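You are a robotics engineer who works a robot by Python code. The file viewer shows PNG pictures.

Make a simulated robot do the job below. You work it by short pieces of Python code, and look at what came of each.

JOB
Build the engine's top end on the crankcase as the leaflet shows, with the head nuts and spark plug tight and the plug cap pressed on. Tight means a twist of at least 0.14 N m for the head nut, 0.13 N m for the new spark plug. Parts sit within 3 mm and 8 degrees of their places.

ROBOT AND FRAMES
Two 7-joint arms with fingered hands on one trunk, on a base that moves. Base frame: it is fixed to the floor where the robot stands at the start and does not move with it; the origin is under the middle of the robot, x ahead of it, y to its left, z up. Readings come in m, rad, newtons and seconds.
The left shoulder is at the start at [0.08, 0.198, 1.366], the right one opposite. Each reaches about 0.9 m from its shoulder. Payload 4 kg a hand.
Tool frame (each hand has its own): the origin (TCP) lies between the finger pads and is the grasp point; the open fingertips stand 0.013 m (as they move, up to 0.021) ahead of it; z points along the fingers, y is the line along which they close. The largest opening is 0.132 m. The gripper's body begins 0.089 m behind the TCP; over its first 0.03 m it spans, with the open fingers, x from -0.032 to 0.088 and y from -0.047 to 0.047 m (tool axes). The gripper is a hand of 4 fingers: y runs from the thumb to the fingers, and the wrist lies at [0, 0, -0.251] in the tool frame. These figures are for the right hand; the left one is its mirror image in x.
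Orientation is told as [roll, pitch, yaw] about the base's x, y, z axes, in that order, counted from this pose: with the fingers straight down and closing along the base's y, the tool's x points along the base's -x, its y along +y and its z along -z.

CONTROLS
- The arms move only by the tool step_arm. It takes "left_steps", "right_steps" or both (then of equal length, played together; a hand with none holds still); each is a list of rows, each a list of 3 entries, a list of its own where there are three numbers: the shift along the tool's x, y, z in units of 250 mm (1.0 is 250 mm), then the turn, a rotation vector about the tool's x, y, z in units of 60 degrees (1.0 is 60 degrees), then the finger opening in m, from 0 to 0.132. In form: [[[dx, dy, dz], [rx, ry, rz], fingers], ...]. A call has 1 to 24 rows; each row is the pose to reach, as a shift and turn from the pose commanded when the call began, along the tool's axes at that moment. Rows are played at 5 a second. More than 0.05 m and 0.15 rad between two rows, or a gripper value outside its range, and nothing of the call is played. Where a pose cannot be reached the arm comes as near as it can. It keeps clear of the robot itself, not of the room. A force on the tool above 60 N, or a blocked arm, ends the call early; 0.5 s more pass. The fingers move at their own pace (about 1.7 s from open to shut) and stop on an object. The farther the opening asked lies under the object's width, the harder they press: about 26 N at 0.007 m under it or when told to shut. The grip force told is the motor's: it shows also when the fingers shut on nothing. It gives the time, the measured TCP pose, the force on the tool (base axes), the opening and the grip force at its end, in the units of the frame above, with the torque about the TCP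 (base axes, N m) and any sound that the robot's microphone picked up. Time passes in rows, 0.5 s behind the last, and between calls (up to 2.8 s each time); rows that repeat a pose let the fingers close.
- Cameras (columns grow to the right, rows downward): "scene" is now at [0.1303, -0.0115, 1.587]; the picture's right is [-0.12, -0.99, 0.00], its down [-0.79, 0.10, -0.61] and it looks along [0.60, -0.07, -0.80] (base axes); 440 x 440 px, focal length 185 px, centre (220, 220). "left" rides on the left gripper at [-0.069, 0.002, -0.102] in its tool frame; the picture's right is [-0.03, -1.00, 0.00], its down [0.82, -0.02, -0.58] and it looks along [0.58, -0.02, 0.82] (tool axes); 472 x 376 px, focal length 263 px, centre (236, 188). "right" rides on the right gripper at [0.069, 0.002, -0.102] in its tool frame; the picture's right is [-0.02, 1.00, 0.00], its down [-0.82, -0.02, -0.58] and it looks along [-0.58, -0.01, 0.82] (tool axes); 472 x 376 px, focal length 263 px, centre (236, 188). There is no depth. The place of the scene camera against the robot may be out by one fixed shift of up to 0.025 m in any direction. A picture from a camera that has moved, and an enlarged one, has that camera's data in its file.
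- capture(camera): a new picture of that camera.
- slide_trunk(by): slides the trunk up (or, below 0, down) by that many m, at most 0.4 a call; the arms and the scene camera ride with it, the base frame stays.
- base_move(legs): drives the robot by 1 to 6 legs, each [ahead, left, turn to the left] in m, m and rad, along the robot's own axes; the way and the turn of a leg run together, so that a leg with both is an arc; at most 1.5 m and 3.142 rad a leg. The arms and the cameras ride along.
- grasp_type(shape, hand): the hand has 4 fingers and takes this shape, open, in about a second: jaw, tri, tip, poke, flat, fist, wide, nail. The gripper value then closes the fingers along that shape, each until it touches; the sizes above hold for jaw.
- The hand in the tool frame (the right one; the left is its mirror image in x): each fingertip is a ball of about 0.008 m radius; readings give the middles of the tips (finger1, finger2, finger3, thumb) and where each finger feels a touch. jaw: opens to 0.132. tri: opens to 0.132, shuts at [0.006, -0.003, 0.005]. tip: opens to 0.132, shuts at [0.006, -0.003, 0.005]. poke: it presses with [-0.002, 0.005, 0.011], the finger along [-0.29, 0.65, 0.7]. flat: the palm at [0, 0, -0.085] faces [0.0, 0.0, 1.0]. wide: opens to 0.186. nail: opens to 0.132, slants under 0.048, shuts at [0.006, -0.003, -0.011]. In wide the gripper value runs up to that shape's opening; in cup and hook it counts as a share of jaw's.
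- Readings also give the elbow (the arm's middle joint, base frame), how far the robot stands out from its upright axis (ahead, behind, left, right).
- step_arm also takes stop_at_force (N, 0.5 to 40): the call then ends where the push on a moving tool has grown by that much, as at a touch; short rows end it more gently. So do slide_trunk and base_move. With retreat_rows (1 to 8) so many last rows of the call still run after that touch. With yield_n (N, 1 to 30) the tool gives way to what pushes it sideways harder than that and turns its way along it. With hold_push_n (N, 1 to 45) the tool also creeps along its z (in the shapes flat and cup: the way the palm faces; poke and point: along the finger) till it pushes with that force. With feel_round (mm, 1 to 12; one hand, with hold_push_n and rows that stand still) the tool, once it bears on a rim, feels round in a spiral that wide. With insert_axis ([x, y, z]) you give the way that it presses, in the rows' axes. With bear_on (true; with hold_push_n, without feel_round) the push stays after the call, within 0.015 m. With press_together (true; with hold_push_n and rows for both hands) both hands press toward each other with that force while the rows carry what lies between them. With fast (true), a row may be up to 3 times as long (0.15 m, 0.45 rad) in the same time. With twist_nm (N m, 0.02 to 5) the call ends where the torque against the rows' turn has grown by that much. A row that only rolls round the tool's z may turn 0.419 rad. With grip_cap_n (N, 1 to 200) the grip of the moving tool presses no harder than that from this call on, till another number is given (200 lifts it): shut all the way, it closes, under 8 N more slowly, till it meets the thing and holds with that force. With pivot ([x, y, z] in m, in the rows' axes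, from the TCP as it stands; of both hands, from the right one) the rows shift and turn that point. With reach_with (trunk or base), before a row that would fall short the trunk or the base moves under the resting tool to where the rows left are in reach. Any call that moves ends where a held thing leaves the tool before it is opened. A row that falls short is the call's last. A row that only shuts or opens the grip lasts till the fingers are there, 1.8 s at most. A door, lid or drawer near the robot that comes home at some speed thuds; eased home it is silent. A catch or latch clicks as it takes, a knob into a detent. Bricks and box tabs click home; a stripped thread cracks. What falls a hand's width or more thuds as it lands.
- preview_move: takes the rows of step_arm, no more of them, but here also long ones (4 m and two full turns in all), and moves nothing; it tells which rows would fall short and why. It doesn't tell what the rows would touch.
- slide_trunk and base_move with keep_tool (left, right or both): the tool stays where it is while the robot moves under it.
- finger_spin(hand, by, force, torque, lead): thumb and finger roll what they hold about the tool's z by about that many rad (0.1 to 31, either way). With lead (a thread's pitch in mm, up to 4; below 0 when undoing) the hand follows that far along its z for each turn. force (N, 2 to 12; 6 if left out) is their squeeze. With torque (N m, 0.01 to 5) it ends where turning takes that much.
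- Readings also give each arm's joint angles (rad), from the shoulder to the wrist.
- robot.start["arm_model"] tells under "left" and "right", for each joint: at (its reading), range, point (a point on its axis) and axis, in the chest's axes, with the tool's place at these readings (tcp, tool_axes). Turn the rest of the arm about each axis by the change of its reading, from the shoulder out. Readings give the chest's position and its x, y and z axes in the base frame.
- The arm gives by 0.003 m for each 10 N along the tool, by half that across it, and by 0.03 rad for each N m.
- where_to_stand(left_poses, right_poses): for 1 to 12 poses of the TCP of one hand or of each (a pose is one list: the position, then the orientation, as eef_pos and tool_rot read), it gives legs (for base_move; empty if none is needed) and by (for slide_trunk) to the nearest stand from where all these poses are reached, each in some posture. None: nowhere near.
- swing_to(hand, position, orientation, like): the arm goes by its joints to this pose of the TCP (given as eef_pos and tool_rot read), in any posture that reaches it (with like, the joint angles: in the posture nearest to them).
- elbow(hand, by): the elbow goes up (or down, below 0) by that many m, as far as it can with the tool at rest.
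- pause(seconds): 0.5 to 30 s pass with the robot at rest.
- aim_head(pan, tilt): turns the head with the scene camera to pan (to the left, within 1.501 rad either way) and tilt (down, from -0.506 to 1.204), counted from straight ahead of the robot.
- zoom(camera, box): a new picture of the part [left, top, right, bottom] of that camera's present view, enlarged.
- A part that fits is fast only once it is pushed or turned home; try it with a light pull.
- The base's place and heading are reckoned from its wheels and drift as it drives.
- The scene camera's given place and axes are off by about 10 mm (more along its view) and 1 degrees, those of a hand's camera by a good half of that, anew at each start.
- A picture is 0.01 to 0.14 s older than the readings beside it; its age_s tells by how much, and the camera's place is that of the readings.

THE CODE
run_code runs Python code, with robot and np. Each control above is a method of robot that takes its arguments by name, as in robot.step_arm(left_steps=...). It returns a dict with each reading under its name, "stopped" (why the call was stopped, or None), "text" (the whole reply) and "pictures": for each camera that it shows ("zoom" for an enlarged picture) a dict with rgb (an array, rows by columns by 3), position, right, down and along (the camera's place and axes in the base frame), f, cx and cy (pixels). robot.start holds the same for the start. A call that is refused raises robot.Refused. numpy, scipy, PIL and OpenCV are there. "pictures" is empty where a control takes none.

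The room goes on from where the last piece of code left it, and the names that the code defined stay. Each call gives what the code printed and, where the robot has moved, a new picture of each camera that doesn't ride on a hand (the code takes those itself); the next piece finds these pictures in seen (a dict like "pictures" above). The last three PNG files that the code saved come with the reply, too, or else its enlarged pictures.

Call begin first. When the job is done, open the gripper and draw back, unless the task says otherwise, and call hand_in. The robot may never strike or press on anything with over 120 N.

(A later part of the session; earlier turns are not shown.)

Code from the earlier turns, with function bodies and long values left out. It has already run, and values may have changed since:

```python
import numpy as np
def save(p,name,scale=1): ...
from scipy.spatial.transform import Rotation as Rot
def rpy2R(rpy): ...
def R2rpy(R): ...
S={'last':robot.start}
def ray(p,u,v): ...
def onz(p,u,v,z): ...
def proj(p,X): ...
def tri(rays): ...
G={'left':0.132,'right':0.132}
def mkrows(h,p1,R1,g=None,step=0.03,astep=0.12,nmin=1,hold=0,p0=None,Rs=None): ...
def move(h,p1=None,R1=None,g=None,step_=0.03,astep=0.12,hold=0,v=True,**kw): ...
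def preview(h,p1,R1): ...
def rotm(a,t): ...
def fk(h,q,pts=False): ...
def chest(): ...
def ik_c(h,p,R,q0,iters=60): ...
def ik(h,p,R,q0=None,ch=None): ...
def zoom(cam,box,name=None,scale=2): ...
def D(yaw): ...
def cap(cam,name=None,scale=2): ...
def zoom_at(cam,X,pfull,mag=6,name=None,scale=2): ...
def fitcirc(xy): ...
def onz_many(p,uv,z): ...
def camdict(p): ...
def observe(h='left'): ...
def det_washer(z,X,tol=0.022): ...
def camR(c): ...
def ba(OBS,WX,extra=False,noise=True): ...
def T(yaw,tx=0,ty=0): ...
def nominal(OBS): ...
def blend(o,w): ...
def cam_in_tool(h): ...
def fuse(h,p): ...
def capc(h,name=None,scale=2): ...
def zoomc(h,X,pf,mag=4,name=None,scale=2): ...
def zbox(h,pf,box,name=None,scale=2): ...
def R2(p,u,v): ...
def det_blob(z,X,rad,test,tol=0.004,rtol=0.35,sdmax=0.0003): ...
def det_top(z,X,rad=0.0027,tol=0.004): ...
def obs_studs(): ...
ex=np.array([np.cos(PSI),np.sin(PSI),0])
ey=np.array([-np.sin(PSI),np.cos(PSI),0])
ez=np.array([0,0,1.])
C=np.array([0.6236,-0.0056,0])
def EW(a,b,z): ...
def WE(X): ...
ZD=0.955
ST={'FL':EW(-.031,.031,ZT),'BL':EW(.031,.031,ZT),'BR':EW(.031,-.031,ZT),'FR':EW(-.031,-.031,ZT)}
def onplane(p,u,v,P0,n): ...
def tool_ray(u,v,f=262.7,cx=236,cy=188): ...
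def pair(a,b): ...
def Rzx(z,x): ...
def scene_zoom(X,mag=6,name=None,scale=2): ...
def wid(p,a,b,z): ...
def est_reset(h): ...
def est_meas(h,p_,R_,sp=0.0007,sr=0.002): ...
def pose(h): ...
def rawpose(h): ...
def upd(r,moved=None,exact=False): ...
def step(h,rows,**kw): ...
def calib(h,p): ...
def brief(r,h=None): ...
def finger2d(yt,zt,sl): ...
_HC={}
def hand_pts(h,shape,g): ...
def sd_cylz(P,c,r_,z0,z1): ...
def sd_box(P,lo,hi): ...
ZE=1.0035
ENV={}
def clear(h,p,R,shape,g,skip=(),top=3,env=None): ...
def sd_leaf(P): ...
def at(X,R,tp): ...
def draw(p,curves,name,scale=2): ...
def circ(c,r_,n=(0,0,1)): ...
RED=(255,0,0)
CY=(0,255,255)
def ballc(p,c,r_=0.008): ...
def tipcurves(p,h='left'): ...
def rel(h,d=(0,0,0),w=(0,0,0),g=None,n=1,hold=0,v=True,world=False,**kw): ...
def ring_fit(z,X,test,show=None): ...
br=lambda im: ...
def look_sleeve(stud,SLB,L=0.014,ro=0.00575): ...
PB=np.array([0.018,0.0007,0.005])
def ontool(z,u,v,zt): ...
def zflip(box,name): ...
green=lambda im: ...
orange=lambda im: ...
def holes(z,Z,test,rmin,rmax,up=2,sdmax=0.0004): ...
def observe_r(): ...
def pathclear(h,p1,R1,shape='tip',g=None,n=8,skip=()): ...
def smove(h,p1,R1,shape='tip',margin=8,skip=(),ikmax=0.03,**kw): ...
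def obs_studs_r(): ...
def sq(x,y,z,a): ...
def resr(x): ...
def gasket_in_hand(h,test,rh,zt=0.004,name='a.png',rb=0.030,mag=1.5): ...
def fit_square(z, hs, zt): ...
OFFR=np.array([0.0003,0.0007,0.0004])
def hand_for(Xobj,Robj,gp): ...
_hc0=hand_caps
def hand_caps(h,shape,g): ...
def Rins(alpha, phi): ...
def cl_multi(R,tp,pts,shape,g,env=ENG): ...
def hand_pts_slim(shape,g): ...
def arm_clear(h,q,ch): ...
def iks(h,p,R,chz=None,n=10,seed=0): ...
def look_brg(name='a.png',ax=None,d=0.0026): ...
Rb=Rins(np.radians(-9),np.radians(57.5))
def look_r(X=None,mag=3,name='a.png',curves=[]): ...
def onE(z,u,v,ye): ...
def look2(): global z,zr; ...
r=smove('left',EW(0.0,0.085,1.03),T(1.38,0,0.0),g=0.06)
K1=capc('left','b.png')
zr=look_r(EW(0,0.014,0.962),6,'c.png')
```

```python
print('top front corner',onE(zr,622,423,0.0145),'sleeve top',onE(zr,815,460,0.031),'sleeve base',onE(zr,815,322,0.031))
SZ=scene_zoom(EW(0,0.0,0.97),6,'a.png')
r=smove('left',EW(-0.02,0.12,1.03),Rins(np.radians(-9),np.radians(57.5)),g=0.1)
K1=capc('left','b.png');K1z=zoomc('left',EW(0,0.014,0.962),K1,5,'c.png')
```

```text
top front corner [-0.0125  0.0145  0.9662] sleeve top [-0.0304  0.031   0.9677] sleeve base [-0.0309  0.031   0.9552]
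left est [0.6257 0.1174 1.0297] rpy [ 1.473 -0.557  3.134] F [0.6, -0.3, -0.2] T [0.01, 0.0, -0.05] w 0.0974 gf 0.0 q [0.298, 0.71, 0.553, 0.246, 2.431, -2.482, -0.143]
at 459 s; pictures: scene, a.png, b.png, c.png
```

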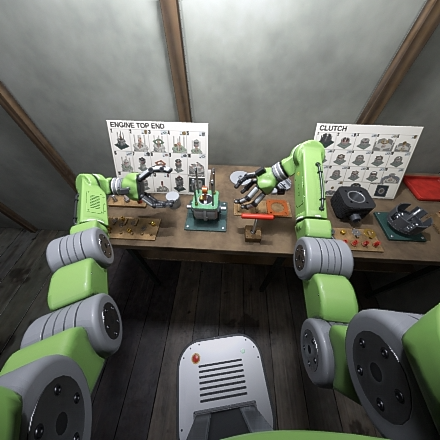

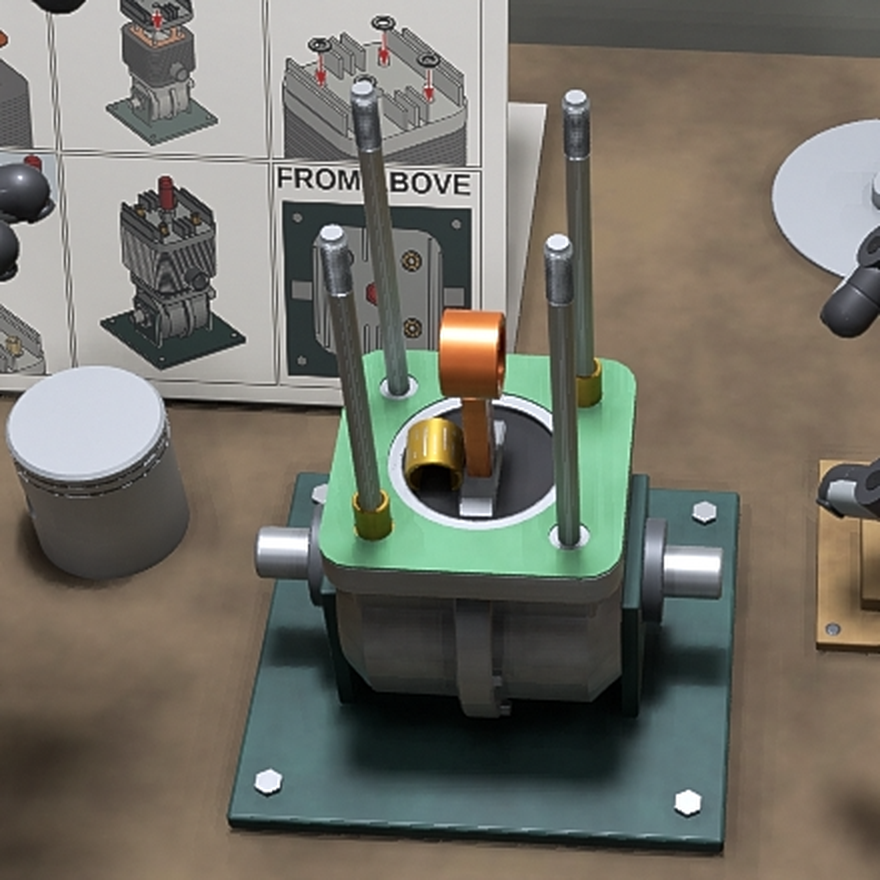

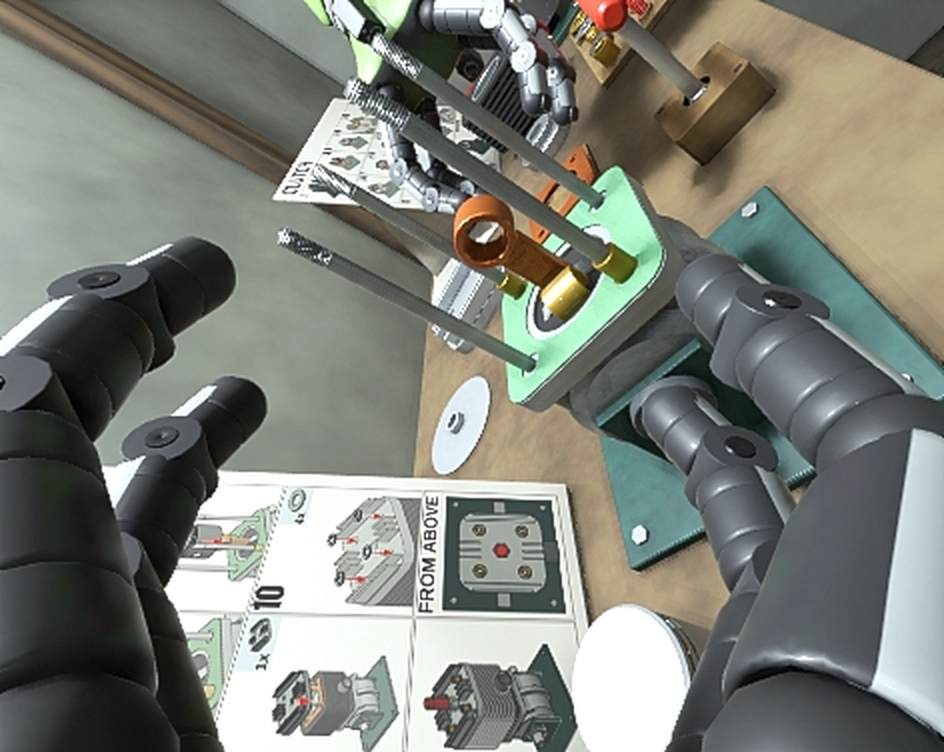

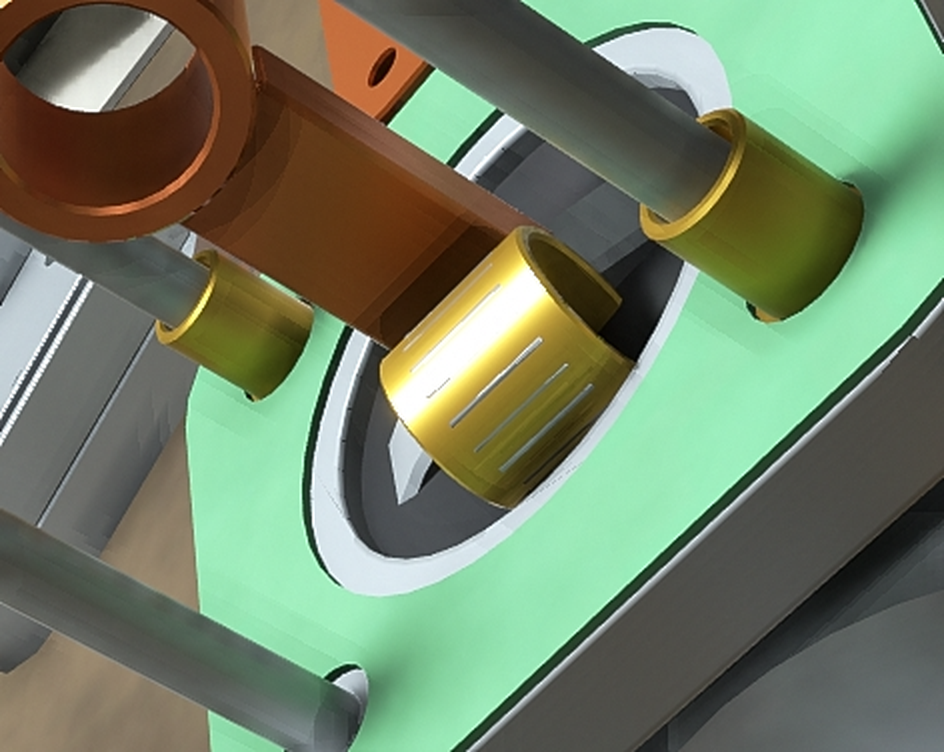

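```python
BC=EW(-0.0035,0.014,0.958)
def cylc(c,a,r_,L,col=RED): return [(circ(c+a*L/2,r_,a),col),(circ(c-a*L/2,r_,a),col)]
draw(K1z,cylc(BC,ex,0.0094,0.018)+[(circ(EW(0,0,ZD),0.025),CY),(circ(ST['FL']*[1,1,0]+[0,0,ZD+0.014],0.00575),CY)],'a.png')
def sd_deck(P):
    E=WE(P);d1=sd_box(E,[-.048,-.048,0.85],[.048,.048,ZD+0.0012]);rr=np.hypot(E[:,0],E[:,1])
    a=0.025-rr;b=E[:,2]-(ZD+0.0004)
    din=np.minimum(np.hypot(np.maximum(a,0),np.maximum(b,0))+np.minimum(np.maximum(a,b),0),E[:,2]-0.949)
    return np.where(rr<0.029,din,d1)
ENV['deck']=sd_deck
ENV['shank']=lambda P: sd_box(WE(P),[-.0078,-.0045,0.94],[.0078,.0045,ZE-0.01])
ENV['eye']=lambda P: sd_cylz(WE(P)[:,[0,2,1]],[0,ZE],0.0135,-.009,.009)
ENS={k:ENV[k] for k in ENV if k.startswith('stud') or k in('deck','eye','shank','slBR','slFL','crank')}
res=[]
for shape,tp in (('tip',np.array([0.018,0,0.005])),('nail',np.array([0.018,0,-0.011]))):
  for sg in (1,-1):
    for yw in np.radians(np.arange(-40,41,8)):
      for pt in np.radians(np.arange(-32,33,8)):
        yv=sg*(np.cos(pt)*(np.cos(yw)*ex+np.sin(yw)*ey)+np.sin(pt)*ez)
        z0=-ez+yv*(yv@ez);z0/=np.linalg.norm(z0);x0=np.cross(yv,z0)
        for t in np.radians(np.arange(-88,89,4)):
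            zt=np.cos(t)*z0+np.sin(t)*x0;R=np.array([np.cross(yv,zt),yv,zt]).T
            c=cl_multi(R,tp,[EW(-0.0035,0.0145,0.9635)],shape,0.018,ENS)
            if c[0]>-3: res.append((c,shape,sg,round(np.degrees(yw)),round(np.degrees(pt)),round(np.degrees(t)),np.round(WE(C+zt),2)))
res.sort(key=lambda a:-a[0][0])
for a in res[:25]: print(a)
```

```text
((-0.0, 'deck', 'distB', 0), 'nail', -1, 8, 0, -80, array([-0.14,  0.98, -0.17]))
((-0.3, 'deck', 'distB', 0), 'nail', -1, 0, 0, -80, array([-0.  ,  0.98, -0.17]))
((-0.3, 'deck', 'distB', 0), 'nail', -1, 8, 0, -84, array([-0.14,  0.98, -0.1 ]))
((-0.4, 'deck', 'distB', 0), 'nail', -1, 0, 0, -84, array([-0.  ,  0.99, -0.1 ]))
((-0.8, 'studFL', 'distA', 0), 'nail', -1, 0, 0, -76, array([-0.  ,  0.97, -0.24]))
((-0.9, 'deck', 'midB', 0), 'nail', -1, 8, 0, -88, array([-0.14,  0.99, -0.03]))
((-1.2, 'deck', 'proxB', 0), 'nail', -1, 16, 0, -88, array([-0.28,  0.96, -0.03]))
((-1.3, 'slBR', 'midB', 0), 'tip', -1, 0, 0, -76, array([-0.  ,  0.97, -0.24]))
((-1.4, 'studFL', 'distA', 0), 'nail', -1, -8, 0, -80, array([ 0.14,  0.98, -0.17]))
((-1.4, 'studBL', 'distA', 0), 'nail', -1, 16, 0, -84, array([-0.27,  0.96, -0.1 ]))
((-1.5, 'eye', 'distA', 0), 'nail', -1, 0, 0, -88, array([-0.  ,  1.  , -0.03]))
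((-1.6, 'studFL', 'distA', 0), 'tip', -1, 8, 0, -68, array([-0.13,  0.92, -0.37]))
((-1.7, 'eye', 'distA', 0), 'nail', -1, -8, 0, -84, array([ 0.14,  0.98, -0.1 ]))
((-1.8, 'studFR', 'midB', 0), 'tip', -1, 8, 0, -72, array([-0.13,  0.94, -0.31]))
((-1.9, 'slBR', 'midB', 0), 'tip', -1, 0, -8, -76, array([-0.03,  0.97, -0.24]))
((-2.0, 'studBL', 'distA', 0), 'nail', -1, 8, 0, -76, array([-0.14,  0.96, -0.24]))
((-2.1, 'studFR', 'midB', 0), 'tip', -1, 8, 0, -76, array([-0.14,  0.96, -0.24]))
((-2.2, 'eye', 'distA', 0), 'tip', 1, 40, 16, -48, array([ 0.62, -0.45, -0.64]))
((-2.3, 'slFL', 'midB', 0), 'tip', 1, 16, 0, -88, array([ 0.28, -0.96, -0.03]))
((-2.3, 'deck', 'distB', 0), 'tip', 1, 32, 16, -44, array([ 0.54, -0.48, -0.69]))
((-2.4, 'studBR', 'proxA', 0), 'tip', -1, 0, 0, -72, array([ 0.  ,  0.95, -0.31]))
((-2.4, 'studFR', 'midB', 0), 'tip', -1, 8, 0, -80, array([-0.14,  0.98, -0.17]))
((-2.5, 'eye', 'distA', 0), 'tip', 1, 24, 0, -88, array([ 0.41, -0.91, -0.03]))
((-2.5, 'eye', 'distA', 0), 'tip', 1, 40, 8, -56, array([ 0.59, -0.59, -0.55]))
((-2.5, 'slBR', 'midB', 0), 'tip', -1, 0, -8, -80, array([-0.02,  0.98, -0.17]))
at 459 s; pictures: a.png
```

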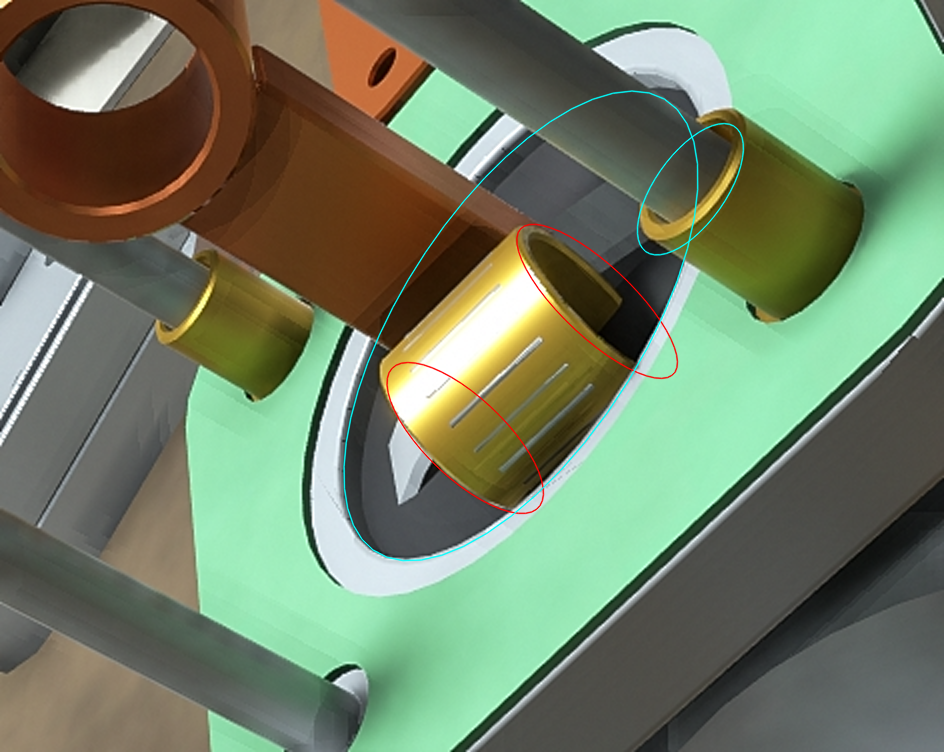

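```python
def hand_pts_slim(shape,g,h='left'):
    P,Rr,N=hand_pts(h,shape,g);Rr=Rr.copy();N_=np.array(N)
    Rr[N_=='mid']=0.0085;Rr[N_=='prox']=0.010
    sx=1 if h=='left' else -1
    return P,Rr,[n+('B' if sx*p[0]>0.005 else 'A') if n in('dist','mid','prox') else n for n,p in zip(N,P)]
def clm(h,R,tp,pts,shape,g,env):
    P,Rr,N=hand_pts_slim(shape,g,h);W=np.concatenate([P@R.T+at(X,R,tp) for X in pts]);RR=np.tile(Rr,len(pts));best=(1e9,)
    for k,f in env.items():
        d=f(W)-RR;i=np.argmin(d)
        if d[i]*1000<best[0]: best=(round(float(d[i]*1000),1),k,N[i%len(P)],int(i//len(P)))
    return best
def Rside(dip,yaw):
    # right hand from the right, camera pair on top
    zt=np.cos(dip)*(np.cos(yaw)*ey-np.sin(yaw)*ex)-np.sin(dip)*ez
    return Rzx(zt,ez)
ENV['gstand']=lambda P: sd_box(WE(P),[0.007,-0.37,0.85],[0.103,-0.115,0.865])
ENS['wrench']=ENV['wrench']
out=[]
for shape,tp in (('nail',np.array([-0.018,0,-0.011])),('tip',np.array([-0.018,0,0.005]))):
  for dip in range(4,22,2):
    for yaw in range(-2,14,2):
      R=Rside(np.radians(dip),np.radians(yaw))
      for y0 in (0.0135,0.015,0.0165):
       for x0 in (-0.0035,-0.002):
        a=clm('right',R,tp,[EW(x0,y0,zz) for zz in (0.9648,0.97,0.98)],shape,0.025,ENS)
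        g_=clm('right',R,tp,[EW(-0.0035,y0,0.9648)],shape,0.013,ENS)
        out.append((min(a[0],g_[0]),shape,dip,yaw,y0,x0,a,g_))
out.sort(key=lambda a:-a[0])
for o in out[:12]: print(o)
for o in [o for o in out if o[1]=='tip'][:5]: print(o)
```

```text
(1.0, 'nail', 8, 2, 0.015, -0.002, (1.0, 'deck', 'distB', 0), (1.3, 'deck', 'distB', 0))
(1.0, 'nail', 8, 4, 0.0135, -0.0035, (1.0, 'deck', 'distB', 0), (1.1, 'eye', 'distA', 0))
(1.0, 'nail', 8, 4, 0.0135, -0.002, (1.0, 'deck', 'distB', 0), (1.1, 'eye', 'distA', 0))
(1.0, 'nail', 8, 4, 0.015, -0.002, (1.0, 'deck', 'distB', 0), (1.3, 'deck', 'distB', 0))
(1.0, 'nail', 8, 6, 0.0135, -0.0035, (1.0, 'deck', 'distB', 0), (1.3, 'deck', 'distB', 0))
(1.0, 'nail', 8, 6, 0.0135, -0.002, (1.0, 'deck', 'distB', 0), (1.3, 'deck', 'distB', 0))
(1.0, 'nail', 8, 8, 0.0135, -0.0035, (1.0, 'deck', 'distB', 0), (1.1, 'eye', 'distA', 0))
(1.0, 'nail', 10, 2, 0.0135, -0.002, (1.0, 'deck', 'distB', 0), (1.5, 'deck', 'distB', 0))
(1.0, 'nail', 10, 2, 0.015, -0.002, (1.0, 'studBL', 'distA', 0), (1.0, 'studBR', 'proxA', 0))
(1.0, 'nail', 10, 4, 0.0135, -0.0035, (1.0, 'deck', 'distB', 0), (1.5, 'deck', 'distB', 0))
(1.0, 'nail', 10, 4, 0.0135, -0.002, (1.0, 'deck', 'distB', 0), (1.5, 'deck', 'distB', 0))
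(1.0, 'nail', 10, 6, 0.0135, -0.0035, (1.0, 'deck', 'distB', 0), (1.5, 'deck', 'distB', 0))
(0.4, 'tip', 10, 4, 0.0165, -0.002, (0.6, 'studFL', 'distA', 0), (0.4, 'studBR', 'proxA', 0))
(0.1, 'tip', 12, 4, 0.015, -0.002, (0.8, 'studFL', 'distA', 0), (0.1, 'studFR', 'midB', 0))
(-0.1, 'tip', 12, 4, 0.015, -0.0035, (-0.1, 'studFL', 'distA', 0), (0.1, 'studFR', 'midB', 0))
(-0.2, 'tip', 8, 4, 0.0165, -0.0035, (0.8, 'studFL', 'distA', 0), (-0.2, 'eye', 'distA', 0))
(-0.2, 'tip', 8, 4, 0.0165, -0.002, (1.4, 'deck', 'distB', 0), (-0.2, 'eye', 'distA', 0))
at 459 s; pictures: none, as the robot has not moved
```

```python
tpN=np.array([-0.018,0,-0.011])
for dip in (0,3,6):
  for yaw in (0,2):
    R=Rside(np.radians(dip),np.radians(yaw));print(dip,yaw,[clm('right',R,tpN,[EW(0,yy,zz) for zz in (0.985,1.0,1.02,1.05)],'nail',0.012,ENS)[:3] for yy in (0.019,0.0205)])
Rg=Rside(np.radians(9),np.radians(4))
for zz in (1.10,1.06,1.03,1.0,0.98,0.965): print(zz,clm('right',Rg,tpN,[EW(-0.003,0.0145,zz)],'nail',0.024,ENS))
for chz in (1.33,1.27,1.2):
    for zz in (0.965,1.11):
        print(chz,zz,iks('right',at(EW(-0.003,0.0145,zz),Rg,tpN),Rg,chz)[:3])
print(S['last']['right_joint angles'])
```

```text
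0 0 [(1.5, 'eye', 'distB'), (2.9, 'eye', 'distB')]
0 2 [(1.0, 'eye', 'distB'), (2.4, 'eye', 'distB')]
3 0 [(1.5, 'eye', 'distB'), (2.6, 'studBL', 'distA')]
3 2 [(1.0, 'eye', 'distB'), (1.7, 'studBL', 'distA')]
6 0 [(1.5, 'eye', 'distB'), (0.8, 'studFL', 'distA')]
6 2 [(1.0, 'eye', 'distB'), (-0.0, 'studBL', 'distA')]
1.1 (19.7, 'studBL', 'distB', 0)
1.06 (6.9, 'studBL', 'distB', 0)
1.03 (1.6, 'studBL', 'distA', 0)
1.0 (-0.1, 'eye', 'distB', 0)
0.98 (1.6, 'studBL', 'distA', 0)
0.965 (1.2, 'deck', 'distB', 0)
1.33 0.965 [(array([ 0.05,  0.4 ,  0.81,  0.05,  1.98, -1.76,  0.24]), (11, 'wrench', 3))]
1.33 1.11 [(array([ 0.05,  0.24,  1.3 ,  0.03,  1.98, -1.82,  0.59]), (127, 'wrench', 3))]
1.27 0.965 [(array([ 0.05,  0.29,  1.07,  0.04,  1.98, -1.78,  0.39]), (0, 'wrench', 3))]
1.27 1.11 [(array([ 0.05,  0.26,  1.41,  0.04,  1.99, -1.85,  0.73]), (111, 'wrench', 3))]
1.2 0.965 [(array([ 0.05,  0.24,  1.27,  0.03,  1.98, -1.81,  0.56]), (-15, 'wrench', 3))]
1.2 1.11 [(array([ 0.05,  0.34,  1.47,  0.04,  2.  , -1.88,  0.89]), (87, 'wrench', 2))]
[0.23, 0.147, 1.283, 0.466, 1.656, -2.297, -2.1]
at 459 s; pictures: none, as the robot has not moved
```

```python
def smove(h,p1,R1,shape='tip',margin=8,skip=(),ikmax=0.004,**kw):
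    b,e=pathclear(h,p1,R1,shape,kw.get('g'),12,skip)
    if b[0]<margin or e>ikmax: raise RuntimeError('path not clear %s ik %s'%(b,e))
    r=move(h,p1,R1,**kw)
    if 'out of reach' in r['text'] or r['stopped']:
        brief(r,h);raise RuntimeError('fell short or stopped')
    return r
for chz in (1.36,1.39,1.42): print(chz,iks('right',at(EW(-0.003,0.0145,0.965),Rg,tpN),Rg,chz)[:2])
r=upd(robot.slide_trunk(by=1.37-S['last']['chest position'][2]),'both');brief(r);print(r['chest position'])
```

```text
1.36 [(array([ 0.05,  0.5 ,  0.63,  0.03,  1.99, -1.74,  0.14]), (17, 'wrench', 3))]
1.39 [(array([ 0.05,  1.23, -0.4 ,  0.03,  2.01, -1.7 , -0.18]), (35, 'wrench', 3))]
1.42 []
left est [0.6255 0.1188 1.1464] rpy [ 1.474 -0.555  3.131] F [0.2, 0.5, 0.5] T [0.0, -0.03, 0.01] w 0.0974 gf 0.1 q [0.298, 0.716, 0.557, 0.234, 2.429, -2.482, -0.147]
right est [ 0.6013 -0.1365  1.0968] rpy [-0.002 -0.782  1.38 ] F [0.5, 0.1, -0.2] T [0.01, 0.02, -0.01] w 0.0605 gf 0.1 q [0.23, 0.147, 1.292, 0.454, 1.655, -2.295, -2.103]
[0.0053, -0.0001, 1.3682]
at 461 s; pictures: scene
```

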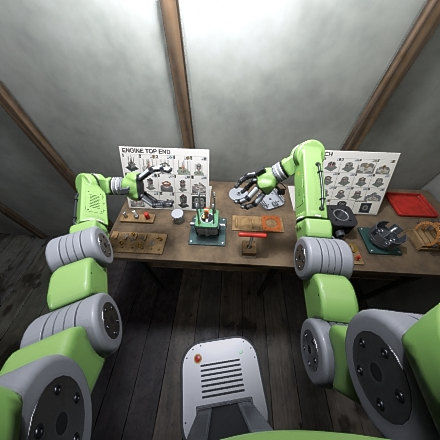

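```python
tL,RCl=cam_in_tool('left')
Ro=T(1.38,0,0.5);po=EW(0,0.23,1.06)-Ro@tL;print(WE(po),iks('left',po,Ro)[:1])
r=smove('left',po,Ro,g=0.1)
R1=Rzx(0.8*ey-0.6*ez,-ex)
print(ik('right',EW(0,-0.13,1.11),R1),ik('right',EW(0,-0.13,1.11),Rzx(0.8*ey-0.6*ez,ex)))
```

```text
[0.0002 0.1207 1.0028] [(array([ 0.06,  0.99, -0.22,  1.06,  1.48, -2.47, -2.27]), (167, 'leaflet', 3))]
Traceback (most recent call last):
  File "code100", line 4, in <module>
    r=smove('left',po,Ro,g=0.1)
  File "code99", line 4, in smove
    if b[0]<margin or e>ikmax: raise RuntimeError('path not clear %s ik %s'%(b,e))
                               ^^^^^^^^^^^^^^^^^^^^^^^^^^^^^^^^^^^^^^^^^^^^^^^^^^^
RuntimeError: path not clear (47.5, 'studFL', 'dist') ik 0.0312
at 461 s; pictures: none, as the robot has not moved
```

```python
def follow(h,way,g=None,**kw):
    r=None;g=G[h] if g is None else g
    for i in range(0,len(way),24):
        p0,Rs=pose(h)
        rows=[[list(map(float,Rs.T@(p-p0)/0.25)),list(map(float,Rot.from_matrix(Rs.T@R).as_rotvec()/(np.pi/3))),float(g)] for p,R in way[i:i+24]]
        r=step(h,rows,**kw)
        if r['stopped'] or 'out of reach' in r['text']:
            brief(r,h);raise RuntimeError('fell short or stopped')
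    return r
def other_hand_env(h):
    o='left' if h=='right' else 'right';p,R=pose(o);P,Rr,N=hand_pts(o,'tip',max(G[o],0.005));W=(P@R.T+p)[::2];Rr=Rr[::2]
    return lambda Q:(np.linalg.norm(Q[:,None]-W[None],axis=2)-Rr[None]).min(1)
def jplan(h,p1,R1,q1=None,ds=0.025,da=0.11,shape='tip',g=None,skip=()):
    c,Rc=chest();q0=np.array(S['last'][h+'_joint angles']);p0,Rs=pose(h);q0,_=ik(h,p0,Rs,q0)
    if q1 is None:
        sols=[s_[0] for s_ in iks(h,p1,R1,n=14)]
        if not sols: raise RuntimeError('no ik')
        q1=min(sols,key=lambda q:np.linalg.norm(q-q0))
    q1,e=ik(h,p1,R1,q1)
    way=[];last=(p0,Rs)
    for t in np.linspace(0,1,400)[1:]:
        pos,Rt=fk(h,q0+t*(q1-q0));p=c+Rc@pos;R=Rc@Rt
        if np.linalg.norm(p-last[0])>ds or np.linalg.norm(Rot.from_matrix(last[1].T@R).as_rotvec())>da: way.append((p,R));last=(p,R)
    way.append((np.array(p1),R1))
    env=dict(ENV);env['other']=other_hand_env(h)
    cl=min(clear(h,p,R,shape,G[h] if g is None else g,skip,1,env)[0] for p,R in way)
    return way,cl,q1
def jmove(h,p1,R1,margin=15,g=None,v=True,**kw):
    way,cl,q1=jplan(h,p1,R1,g=g,**kw)
    if cl[0]<margin: raise RuntimeError('jpath not clear %s'%(cl,))
    r=follow(h,way,g)
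    if v: brief(r,h)
    return r
r=jmove('left',po,Ro,g=0.1)
r=upd(robot.grasp_type(shape='nail',hand='right'));G['right']=0.13
pa=at(EW(-0.003,-0.10,1.13),Rg,tpN);way,cl,q1=jplan('right',pa,Rg,g=0.024);print(len(way),cl,q1)
r=jmove('right',pa,Rg,g=0.024)
capc('left','a.png');
```

```text
left est [0.6468 0.1126 1.0054] rpy [0.002 0.498 1.384] F [0.7, -0.2, -0.4] T [-0.01, 0.0, 0.0] w 0.0974 gf 0.2 q [0.056, 0.852, 0.066, 0.915, 1.473, -2.466, -2.271]
28 (58.3, 'studFR', 'dist') [ 0.2754  0.2164  1.287   0.0475  2.1445 -2.1326  0.6895]
right est [ 0.6035 -0.0894  1.1458] rpy [ 0.011  1.412 -1.681] F [-0.2, 0.6, 0.3] T [0.07, -0.01, 0.01] w 0.0245 gf 0.1 q [0.274, 0.182, 1.187, 0.302, 2.173, -2.155, 0.819]
at 474 s; pictures: scene, a.png
```

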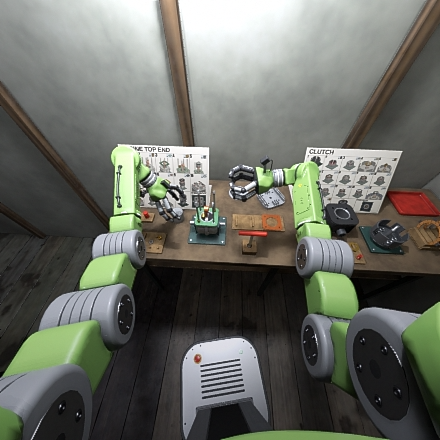

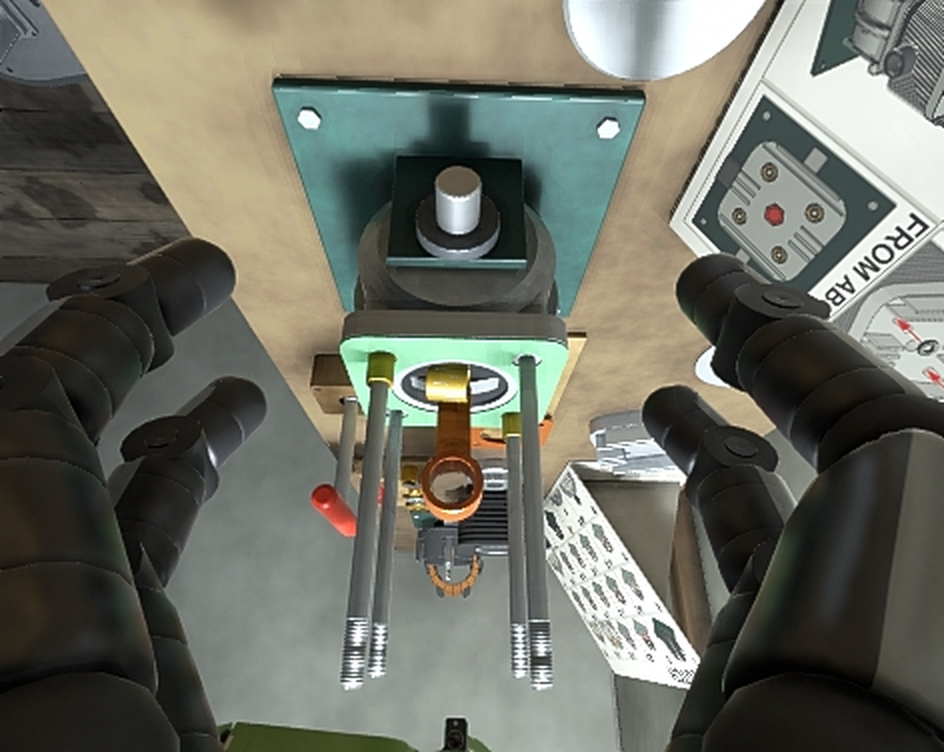

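```python
_hc1=_hc0
def hand_caps(h,shape,g):
    c=_hc1(h,shape,g);sx=1 if h=='left' else -1
    c.append((np.array([sx*0.048,0,-0.112]),np.array([sx*0.048,0,-0.145]),0.015,'box'));return c
_HC.clear()
Rd=Rside(np.radians(6),np.radians(2))
for zz in (1.10,1.06,1.03,1.01,1.0,0.99,0.98): print(zz,clm('right',Rd,tpN,[EW(-0.0015,0.0165,zz)],'nail',0.024,ENS))
r=move('right',at(EW(-0.0015,0.0165,1.11)+OFFR,Rd,tpN),Rd,step_=0.02,v=False)
r=move('right',at(EW(-0.0015,0.0165,1.05)+OFFR,Rd,tpN),Rd,step_=0.005,stop_at_force=3)
if not r['stopped']: r=move('right',at(EW(-0.0015,0.0165,0.99)+OFFR,Rd,tpN),Rd,step_=0.004,stop_at_force=3)
def look_l(X,mag=4,name='a.png',curves=[]):
    pf=capc('left');z=zoomc('left',X,pf,mag);draw(z,curves,name);return z
zl=look_l(EW(0,0.014,0.985),3.5,curves=cylc(BC,ex,0.0094,0.018));capc('right','b.png');scene_zoom(EW(-0.03,-0.12,0.98),3,'c.png');print(r['right_fingertips'])
```

```text
1.1 (18.8, 'studBL', 'distB', 0)
1.06 (5.4, 'studBL', 'distB', 0)
1.03 (2.0, 'studBL', 'distA', 0)
1.01 (2.0, 'studBL', 'distA', 0)
1.0 (1.8, 'eye', 'distB', 0)
0.99 (2.0, 'studBL', 'distA', 0)
0.98 (2.0, 'studBL', 'distA', 0)
right est [0.6279 0.024  1.0673] rpy [-0.008  1.465 -1.734] F [1.2, 0.6, 0.6] T [0.01, 0.02, 0.0] w 0.0245 gf 0.0 q [0.051, 0.225, 0.929, 0.337, 2.018, -1.761, 0.473]
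right est [0.6277 0.0244 1.0068] rpy [-0.001  1.467 -1.727] F [0.1, 0.0, 0.0] T [-0.02, 0.01, 0.03] w 0.0245 gf 0.1 q [0.051, 0.326, 0.707, 0.312, 2.03, -1.738, 0.316]
[[0.018, 0.0199, -0.0106], [-0.0172, 0.0201, -0.0108], [-0.0179, -0.0194, -0.0112], [0.0179, -0.0194, -0.0109]]
at 482 s; pictures: scene, a.png, b.png, c.png
```

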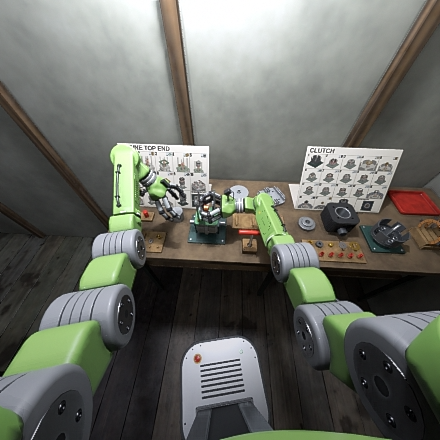

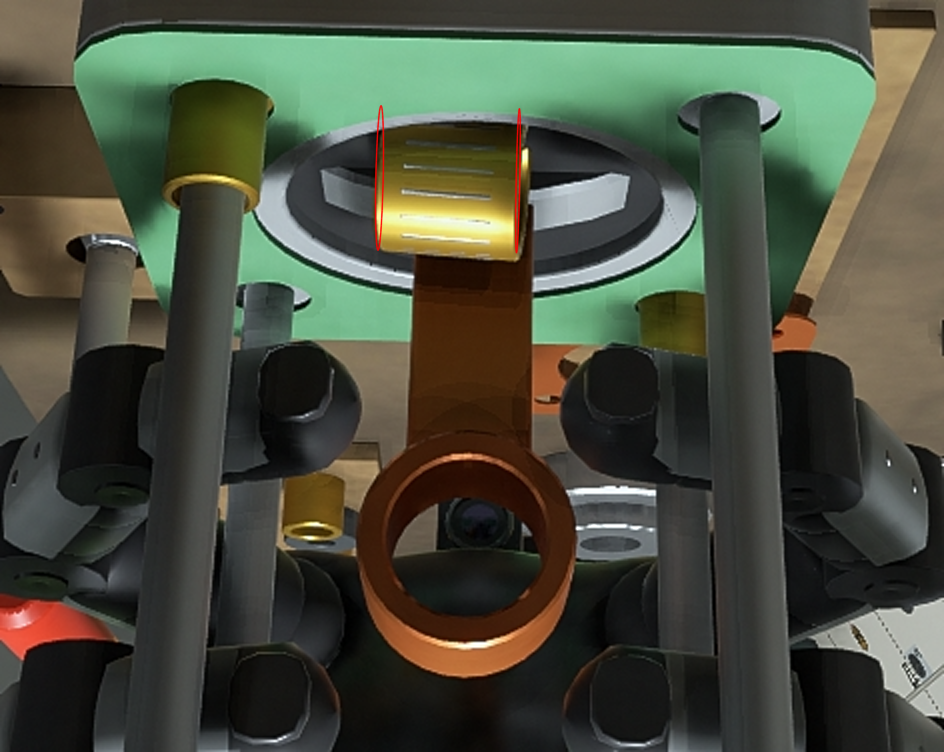

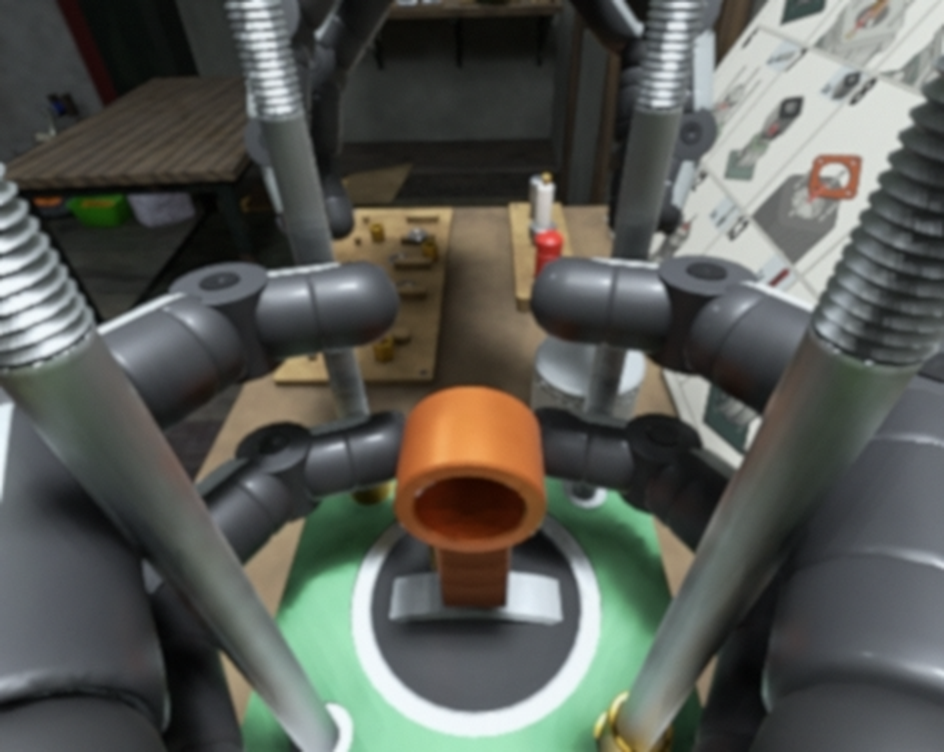

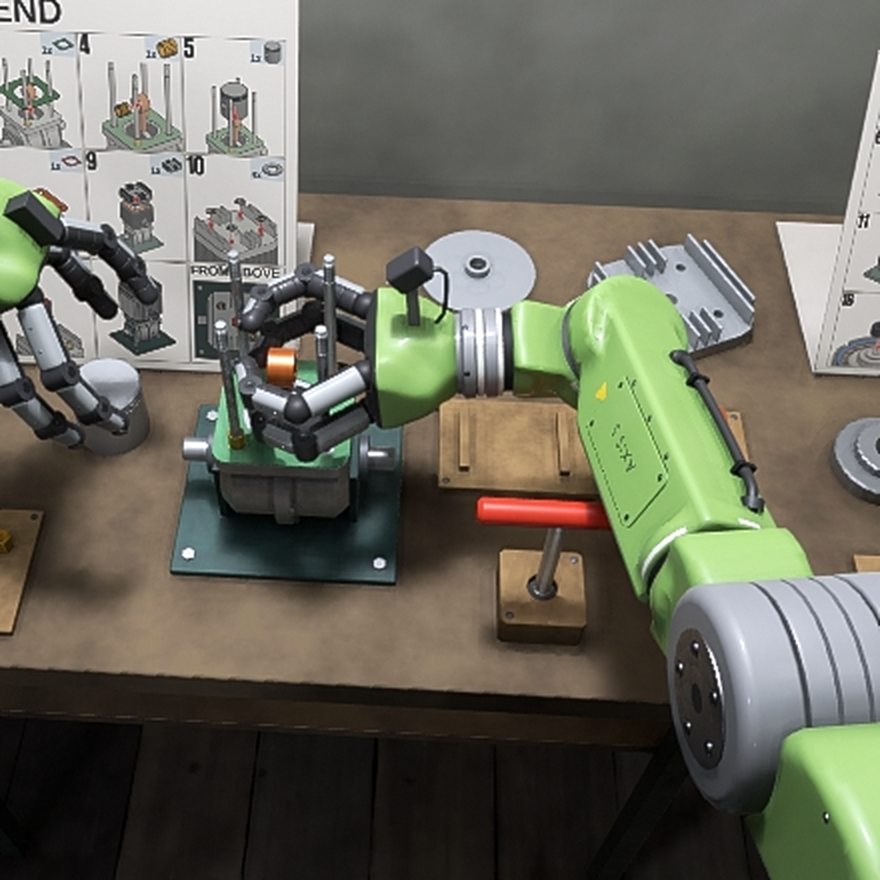

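```python
zl=look_l(EW(-0.08,-0.2,1.01),3,'a.png')
q=S['last']['right_joint angles'];print(arm_clear('right',q,chest()),S['last']['chest position'])
c,Rc=chest();pos,Rt,P,A=fk('right',q,True);print(WE(P@Rc.T+c))
print(iks('right',at(EW(-0.003,0.0145,0.965),Rg,tpN),Rg)[:1])
```

```text
(14, 'wrench', 3) [0.0057, -0.0012, 1.3511]
[[-0.4933 -0.2922  1.451 ]
 [-0.4935 -0.2922  1.351 ]
 [-0.4406 -0.2847  1.1918]
 [-0.2796 -0.2622  1.1364]
 [-0.1934 -0.2501  1.0791]
 [ 0.0068 -0.2221  1.0323]
 [ 0.0045 -0.1525  1.0252]]
[(array([ 0.05,  0.41,  0.61,  0.27,  1.98, -1.76,  0.27]), (8, 'wrench', 3))]
at 482 s; pictures: a.png
```

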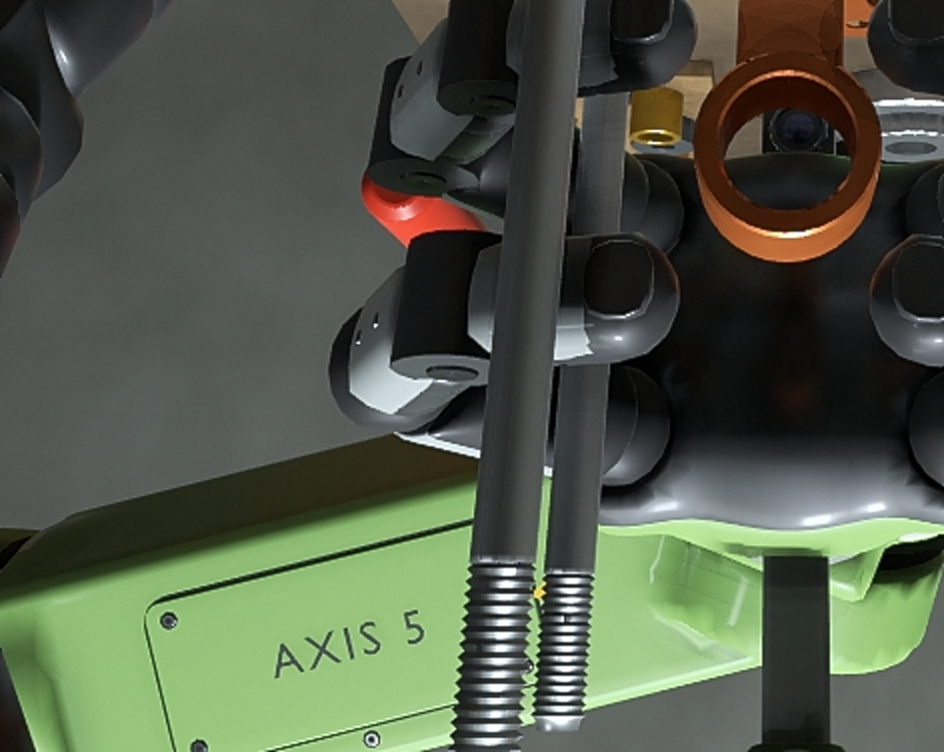

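```python
r=move('right',at(EW(-0.003,0.015,0.974)+OFFR,Rg,tpN),Rg,step_=0.002,astep=0.01,stop_at_force=3)
zl=look_l(EW(-0.003,0.014,0.968),5,'b.png',curves=cylc(BC,ex,0.0094,0.018))
print(WE(pose('right')[0]+pose('right')[1]@tpN))
```

```text
right est [0.6254 0.0237 0.9908] rpy [ 0.003  1.415 -1.689] F [1.1, -1.5, 0.5] T [-0.03, 0.01, 0.05] w 0.0238 gf 0.2 q [0.049, 0.382, 0.654, 0.288, 1.984, -1.763, 0.305]
  | right_touch: [[0.0188, 0.033, -0.0684], -, -, -]
[-0.0028  0.0155  0.9747]
at 485 s; pictures: scene, b.png
```

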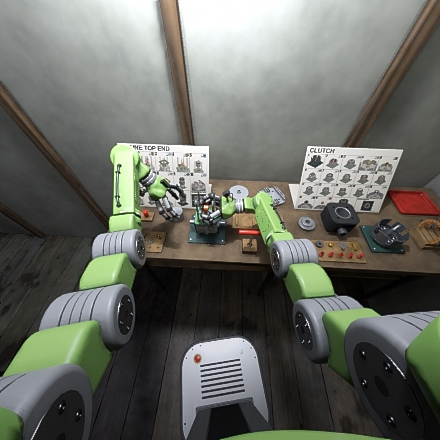

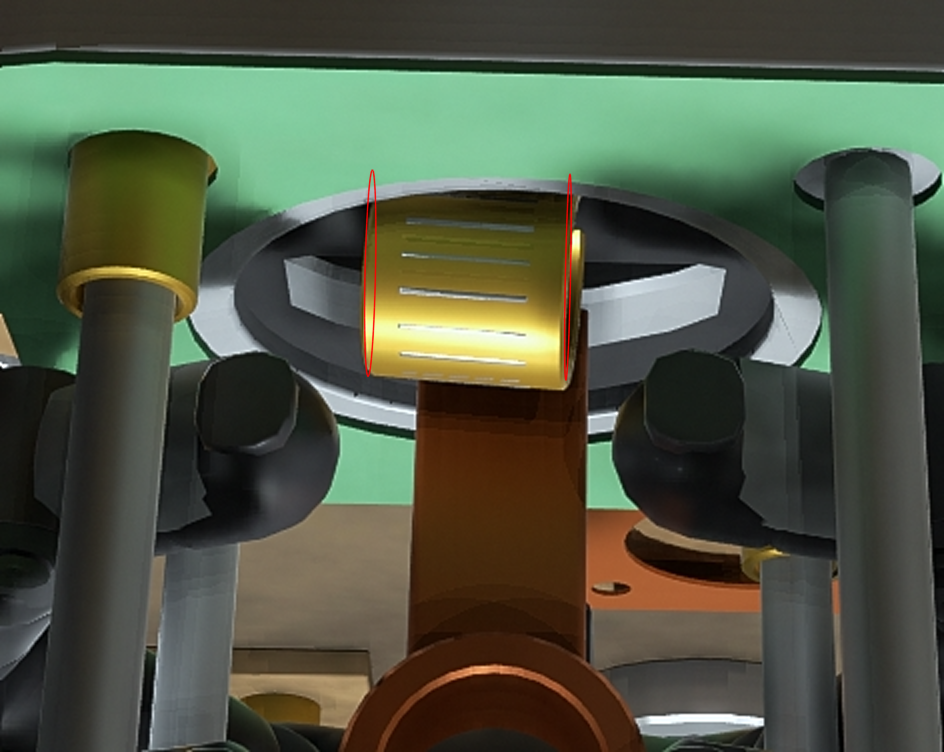

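```python
Rg=Rside(np.radians(9),np.radians(5))
r=move('right',at(EW(-0.0032,0.0145,0.967)+OFFR,Rg,tpN),Rg,step_=0.0015,astep=0.01,hold=1)
r=rel('right',[0,0,-0.005],n=7,world=True,stop_at_force=3)
zl=look_l(EW(-0.003,0.014,0.968),5,'b.png')
print(WE(pose('right')[0]+pose('right')[1]@tpN))
```

```text
right est [0.6248 0.0236 0.9836] rpy [-0.002  1.415 -1.676] F [-0.4, -2.2, 0.3] T [0.03, 0.0, -0.08] w 0.0243 gf 0.1 q [0.051, 0.443, 0.581, 0.26, 1.993, -1.78, 0.276]
  | right_touch: [[0.0202, 0.034, -0.0075], -, -, [0.019, -0.0359, -0.0626]]
right est [0.6249 0.0234 0.9788] rpy [-0.001  1.416 -1.676] F [-1.4, -3.1, 2.1] T [0.04, -0.05, -0.04] w 0.0243 gf 0.1 q [0.049, 0.452, 0.565, 0.258, 1.993, -1.775, 0.264]
  | right_touch: [[0.0201, 0.0342, -0.0068], [-0.0267, 0.041, -0.0155], [-0.0274, -0.0411, -0.0158], -]
[-0.003   0.0151  0.9627]
at 488 s; pictures: scene, b.png
```

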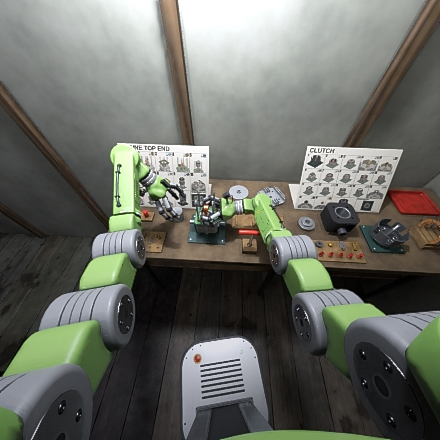

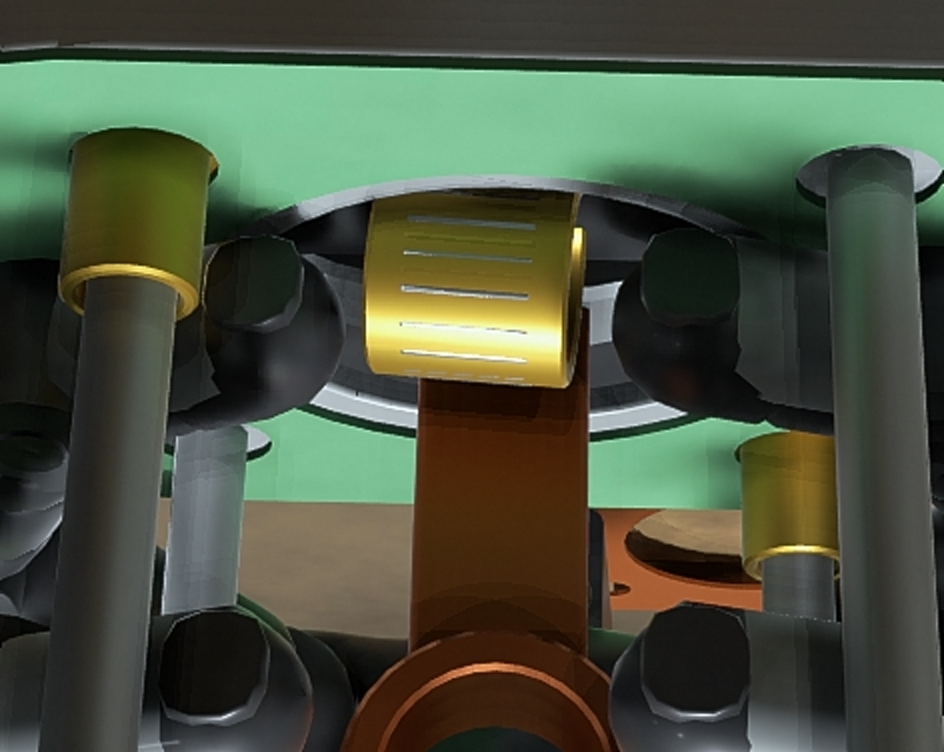

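```python
r=rel('right',-ey*0.0006+ez*0.0003,world=True,g=0.017,hold=3,grip_cap_n=5)
zl=look_l(EW(-0.003,0.014,0.968),5,'a.png')
if not r['stopped']:
    r=rel('right',g=0.011,hold=4)
    zl=look_l(EW(-0.003,0.014,0.968),5,'b.png')
```

```text
right est [0.6248 0.0225 0.979 ] rpy [-0.013  1.43  -1.688] F [0.7, -4.8, 1.7] T [0.73, -0.08, -0.03] w 0.0159 gf 1.0 q [0.052, 0.461, 0.552, 0.253, 2.007, -1.785, 0.258]
  | left_mean force: [-0.05, -0.05, 0.1]
  | right_mean force: [0.34, -1.77, 1.93]
right est [0.6249 0.0222 0.9791] rpy [-0.015  1.446 -1.695] F [-1.8, -10.0, -0.3] T [1.43, -0.19, -0.26] w 0.0106 gf 0.7 q [0.056, 0.468, 0.538, 0.25, 2.026, -1.791, 0.248]
  | left_mean force: [0.11, -0.01, -0.11]
  | right_mean force: [0.65, -6.48, 0.97]
at 494 s; pictures: scene, a.png, b.png
```

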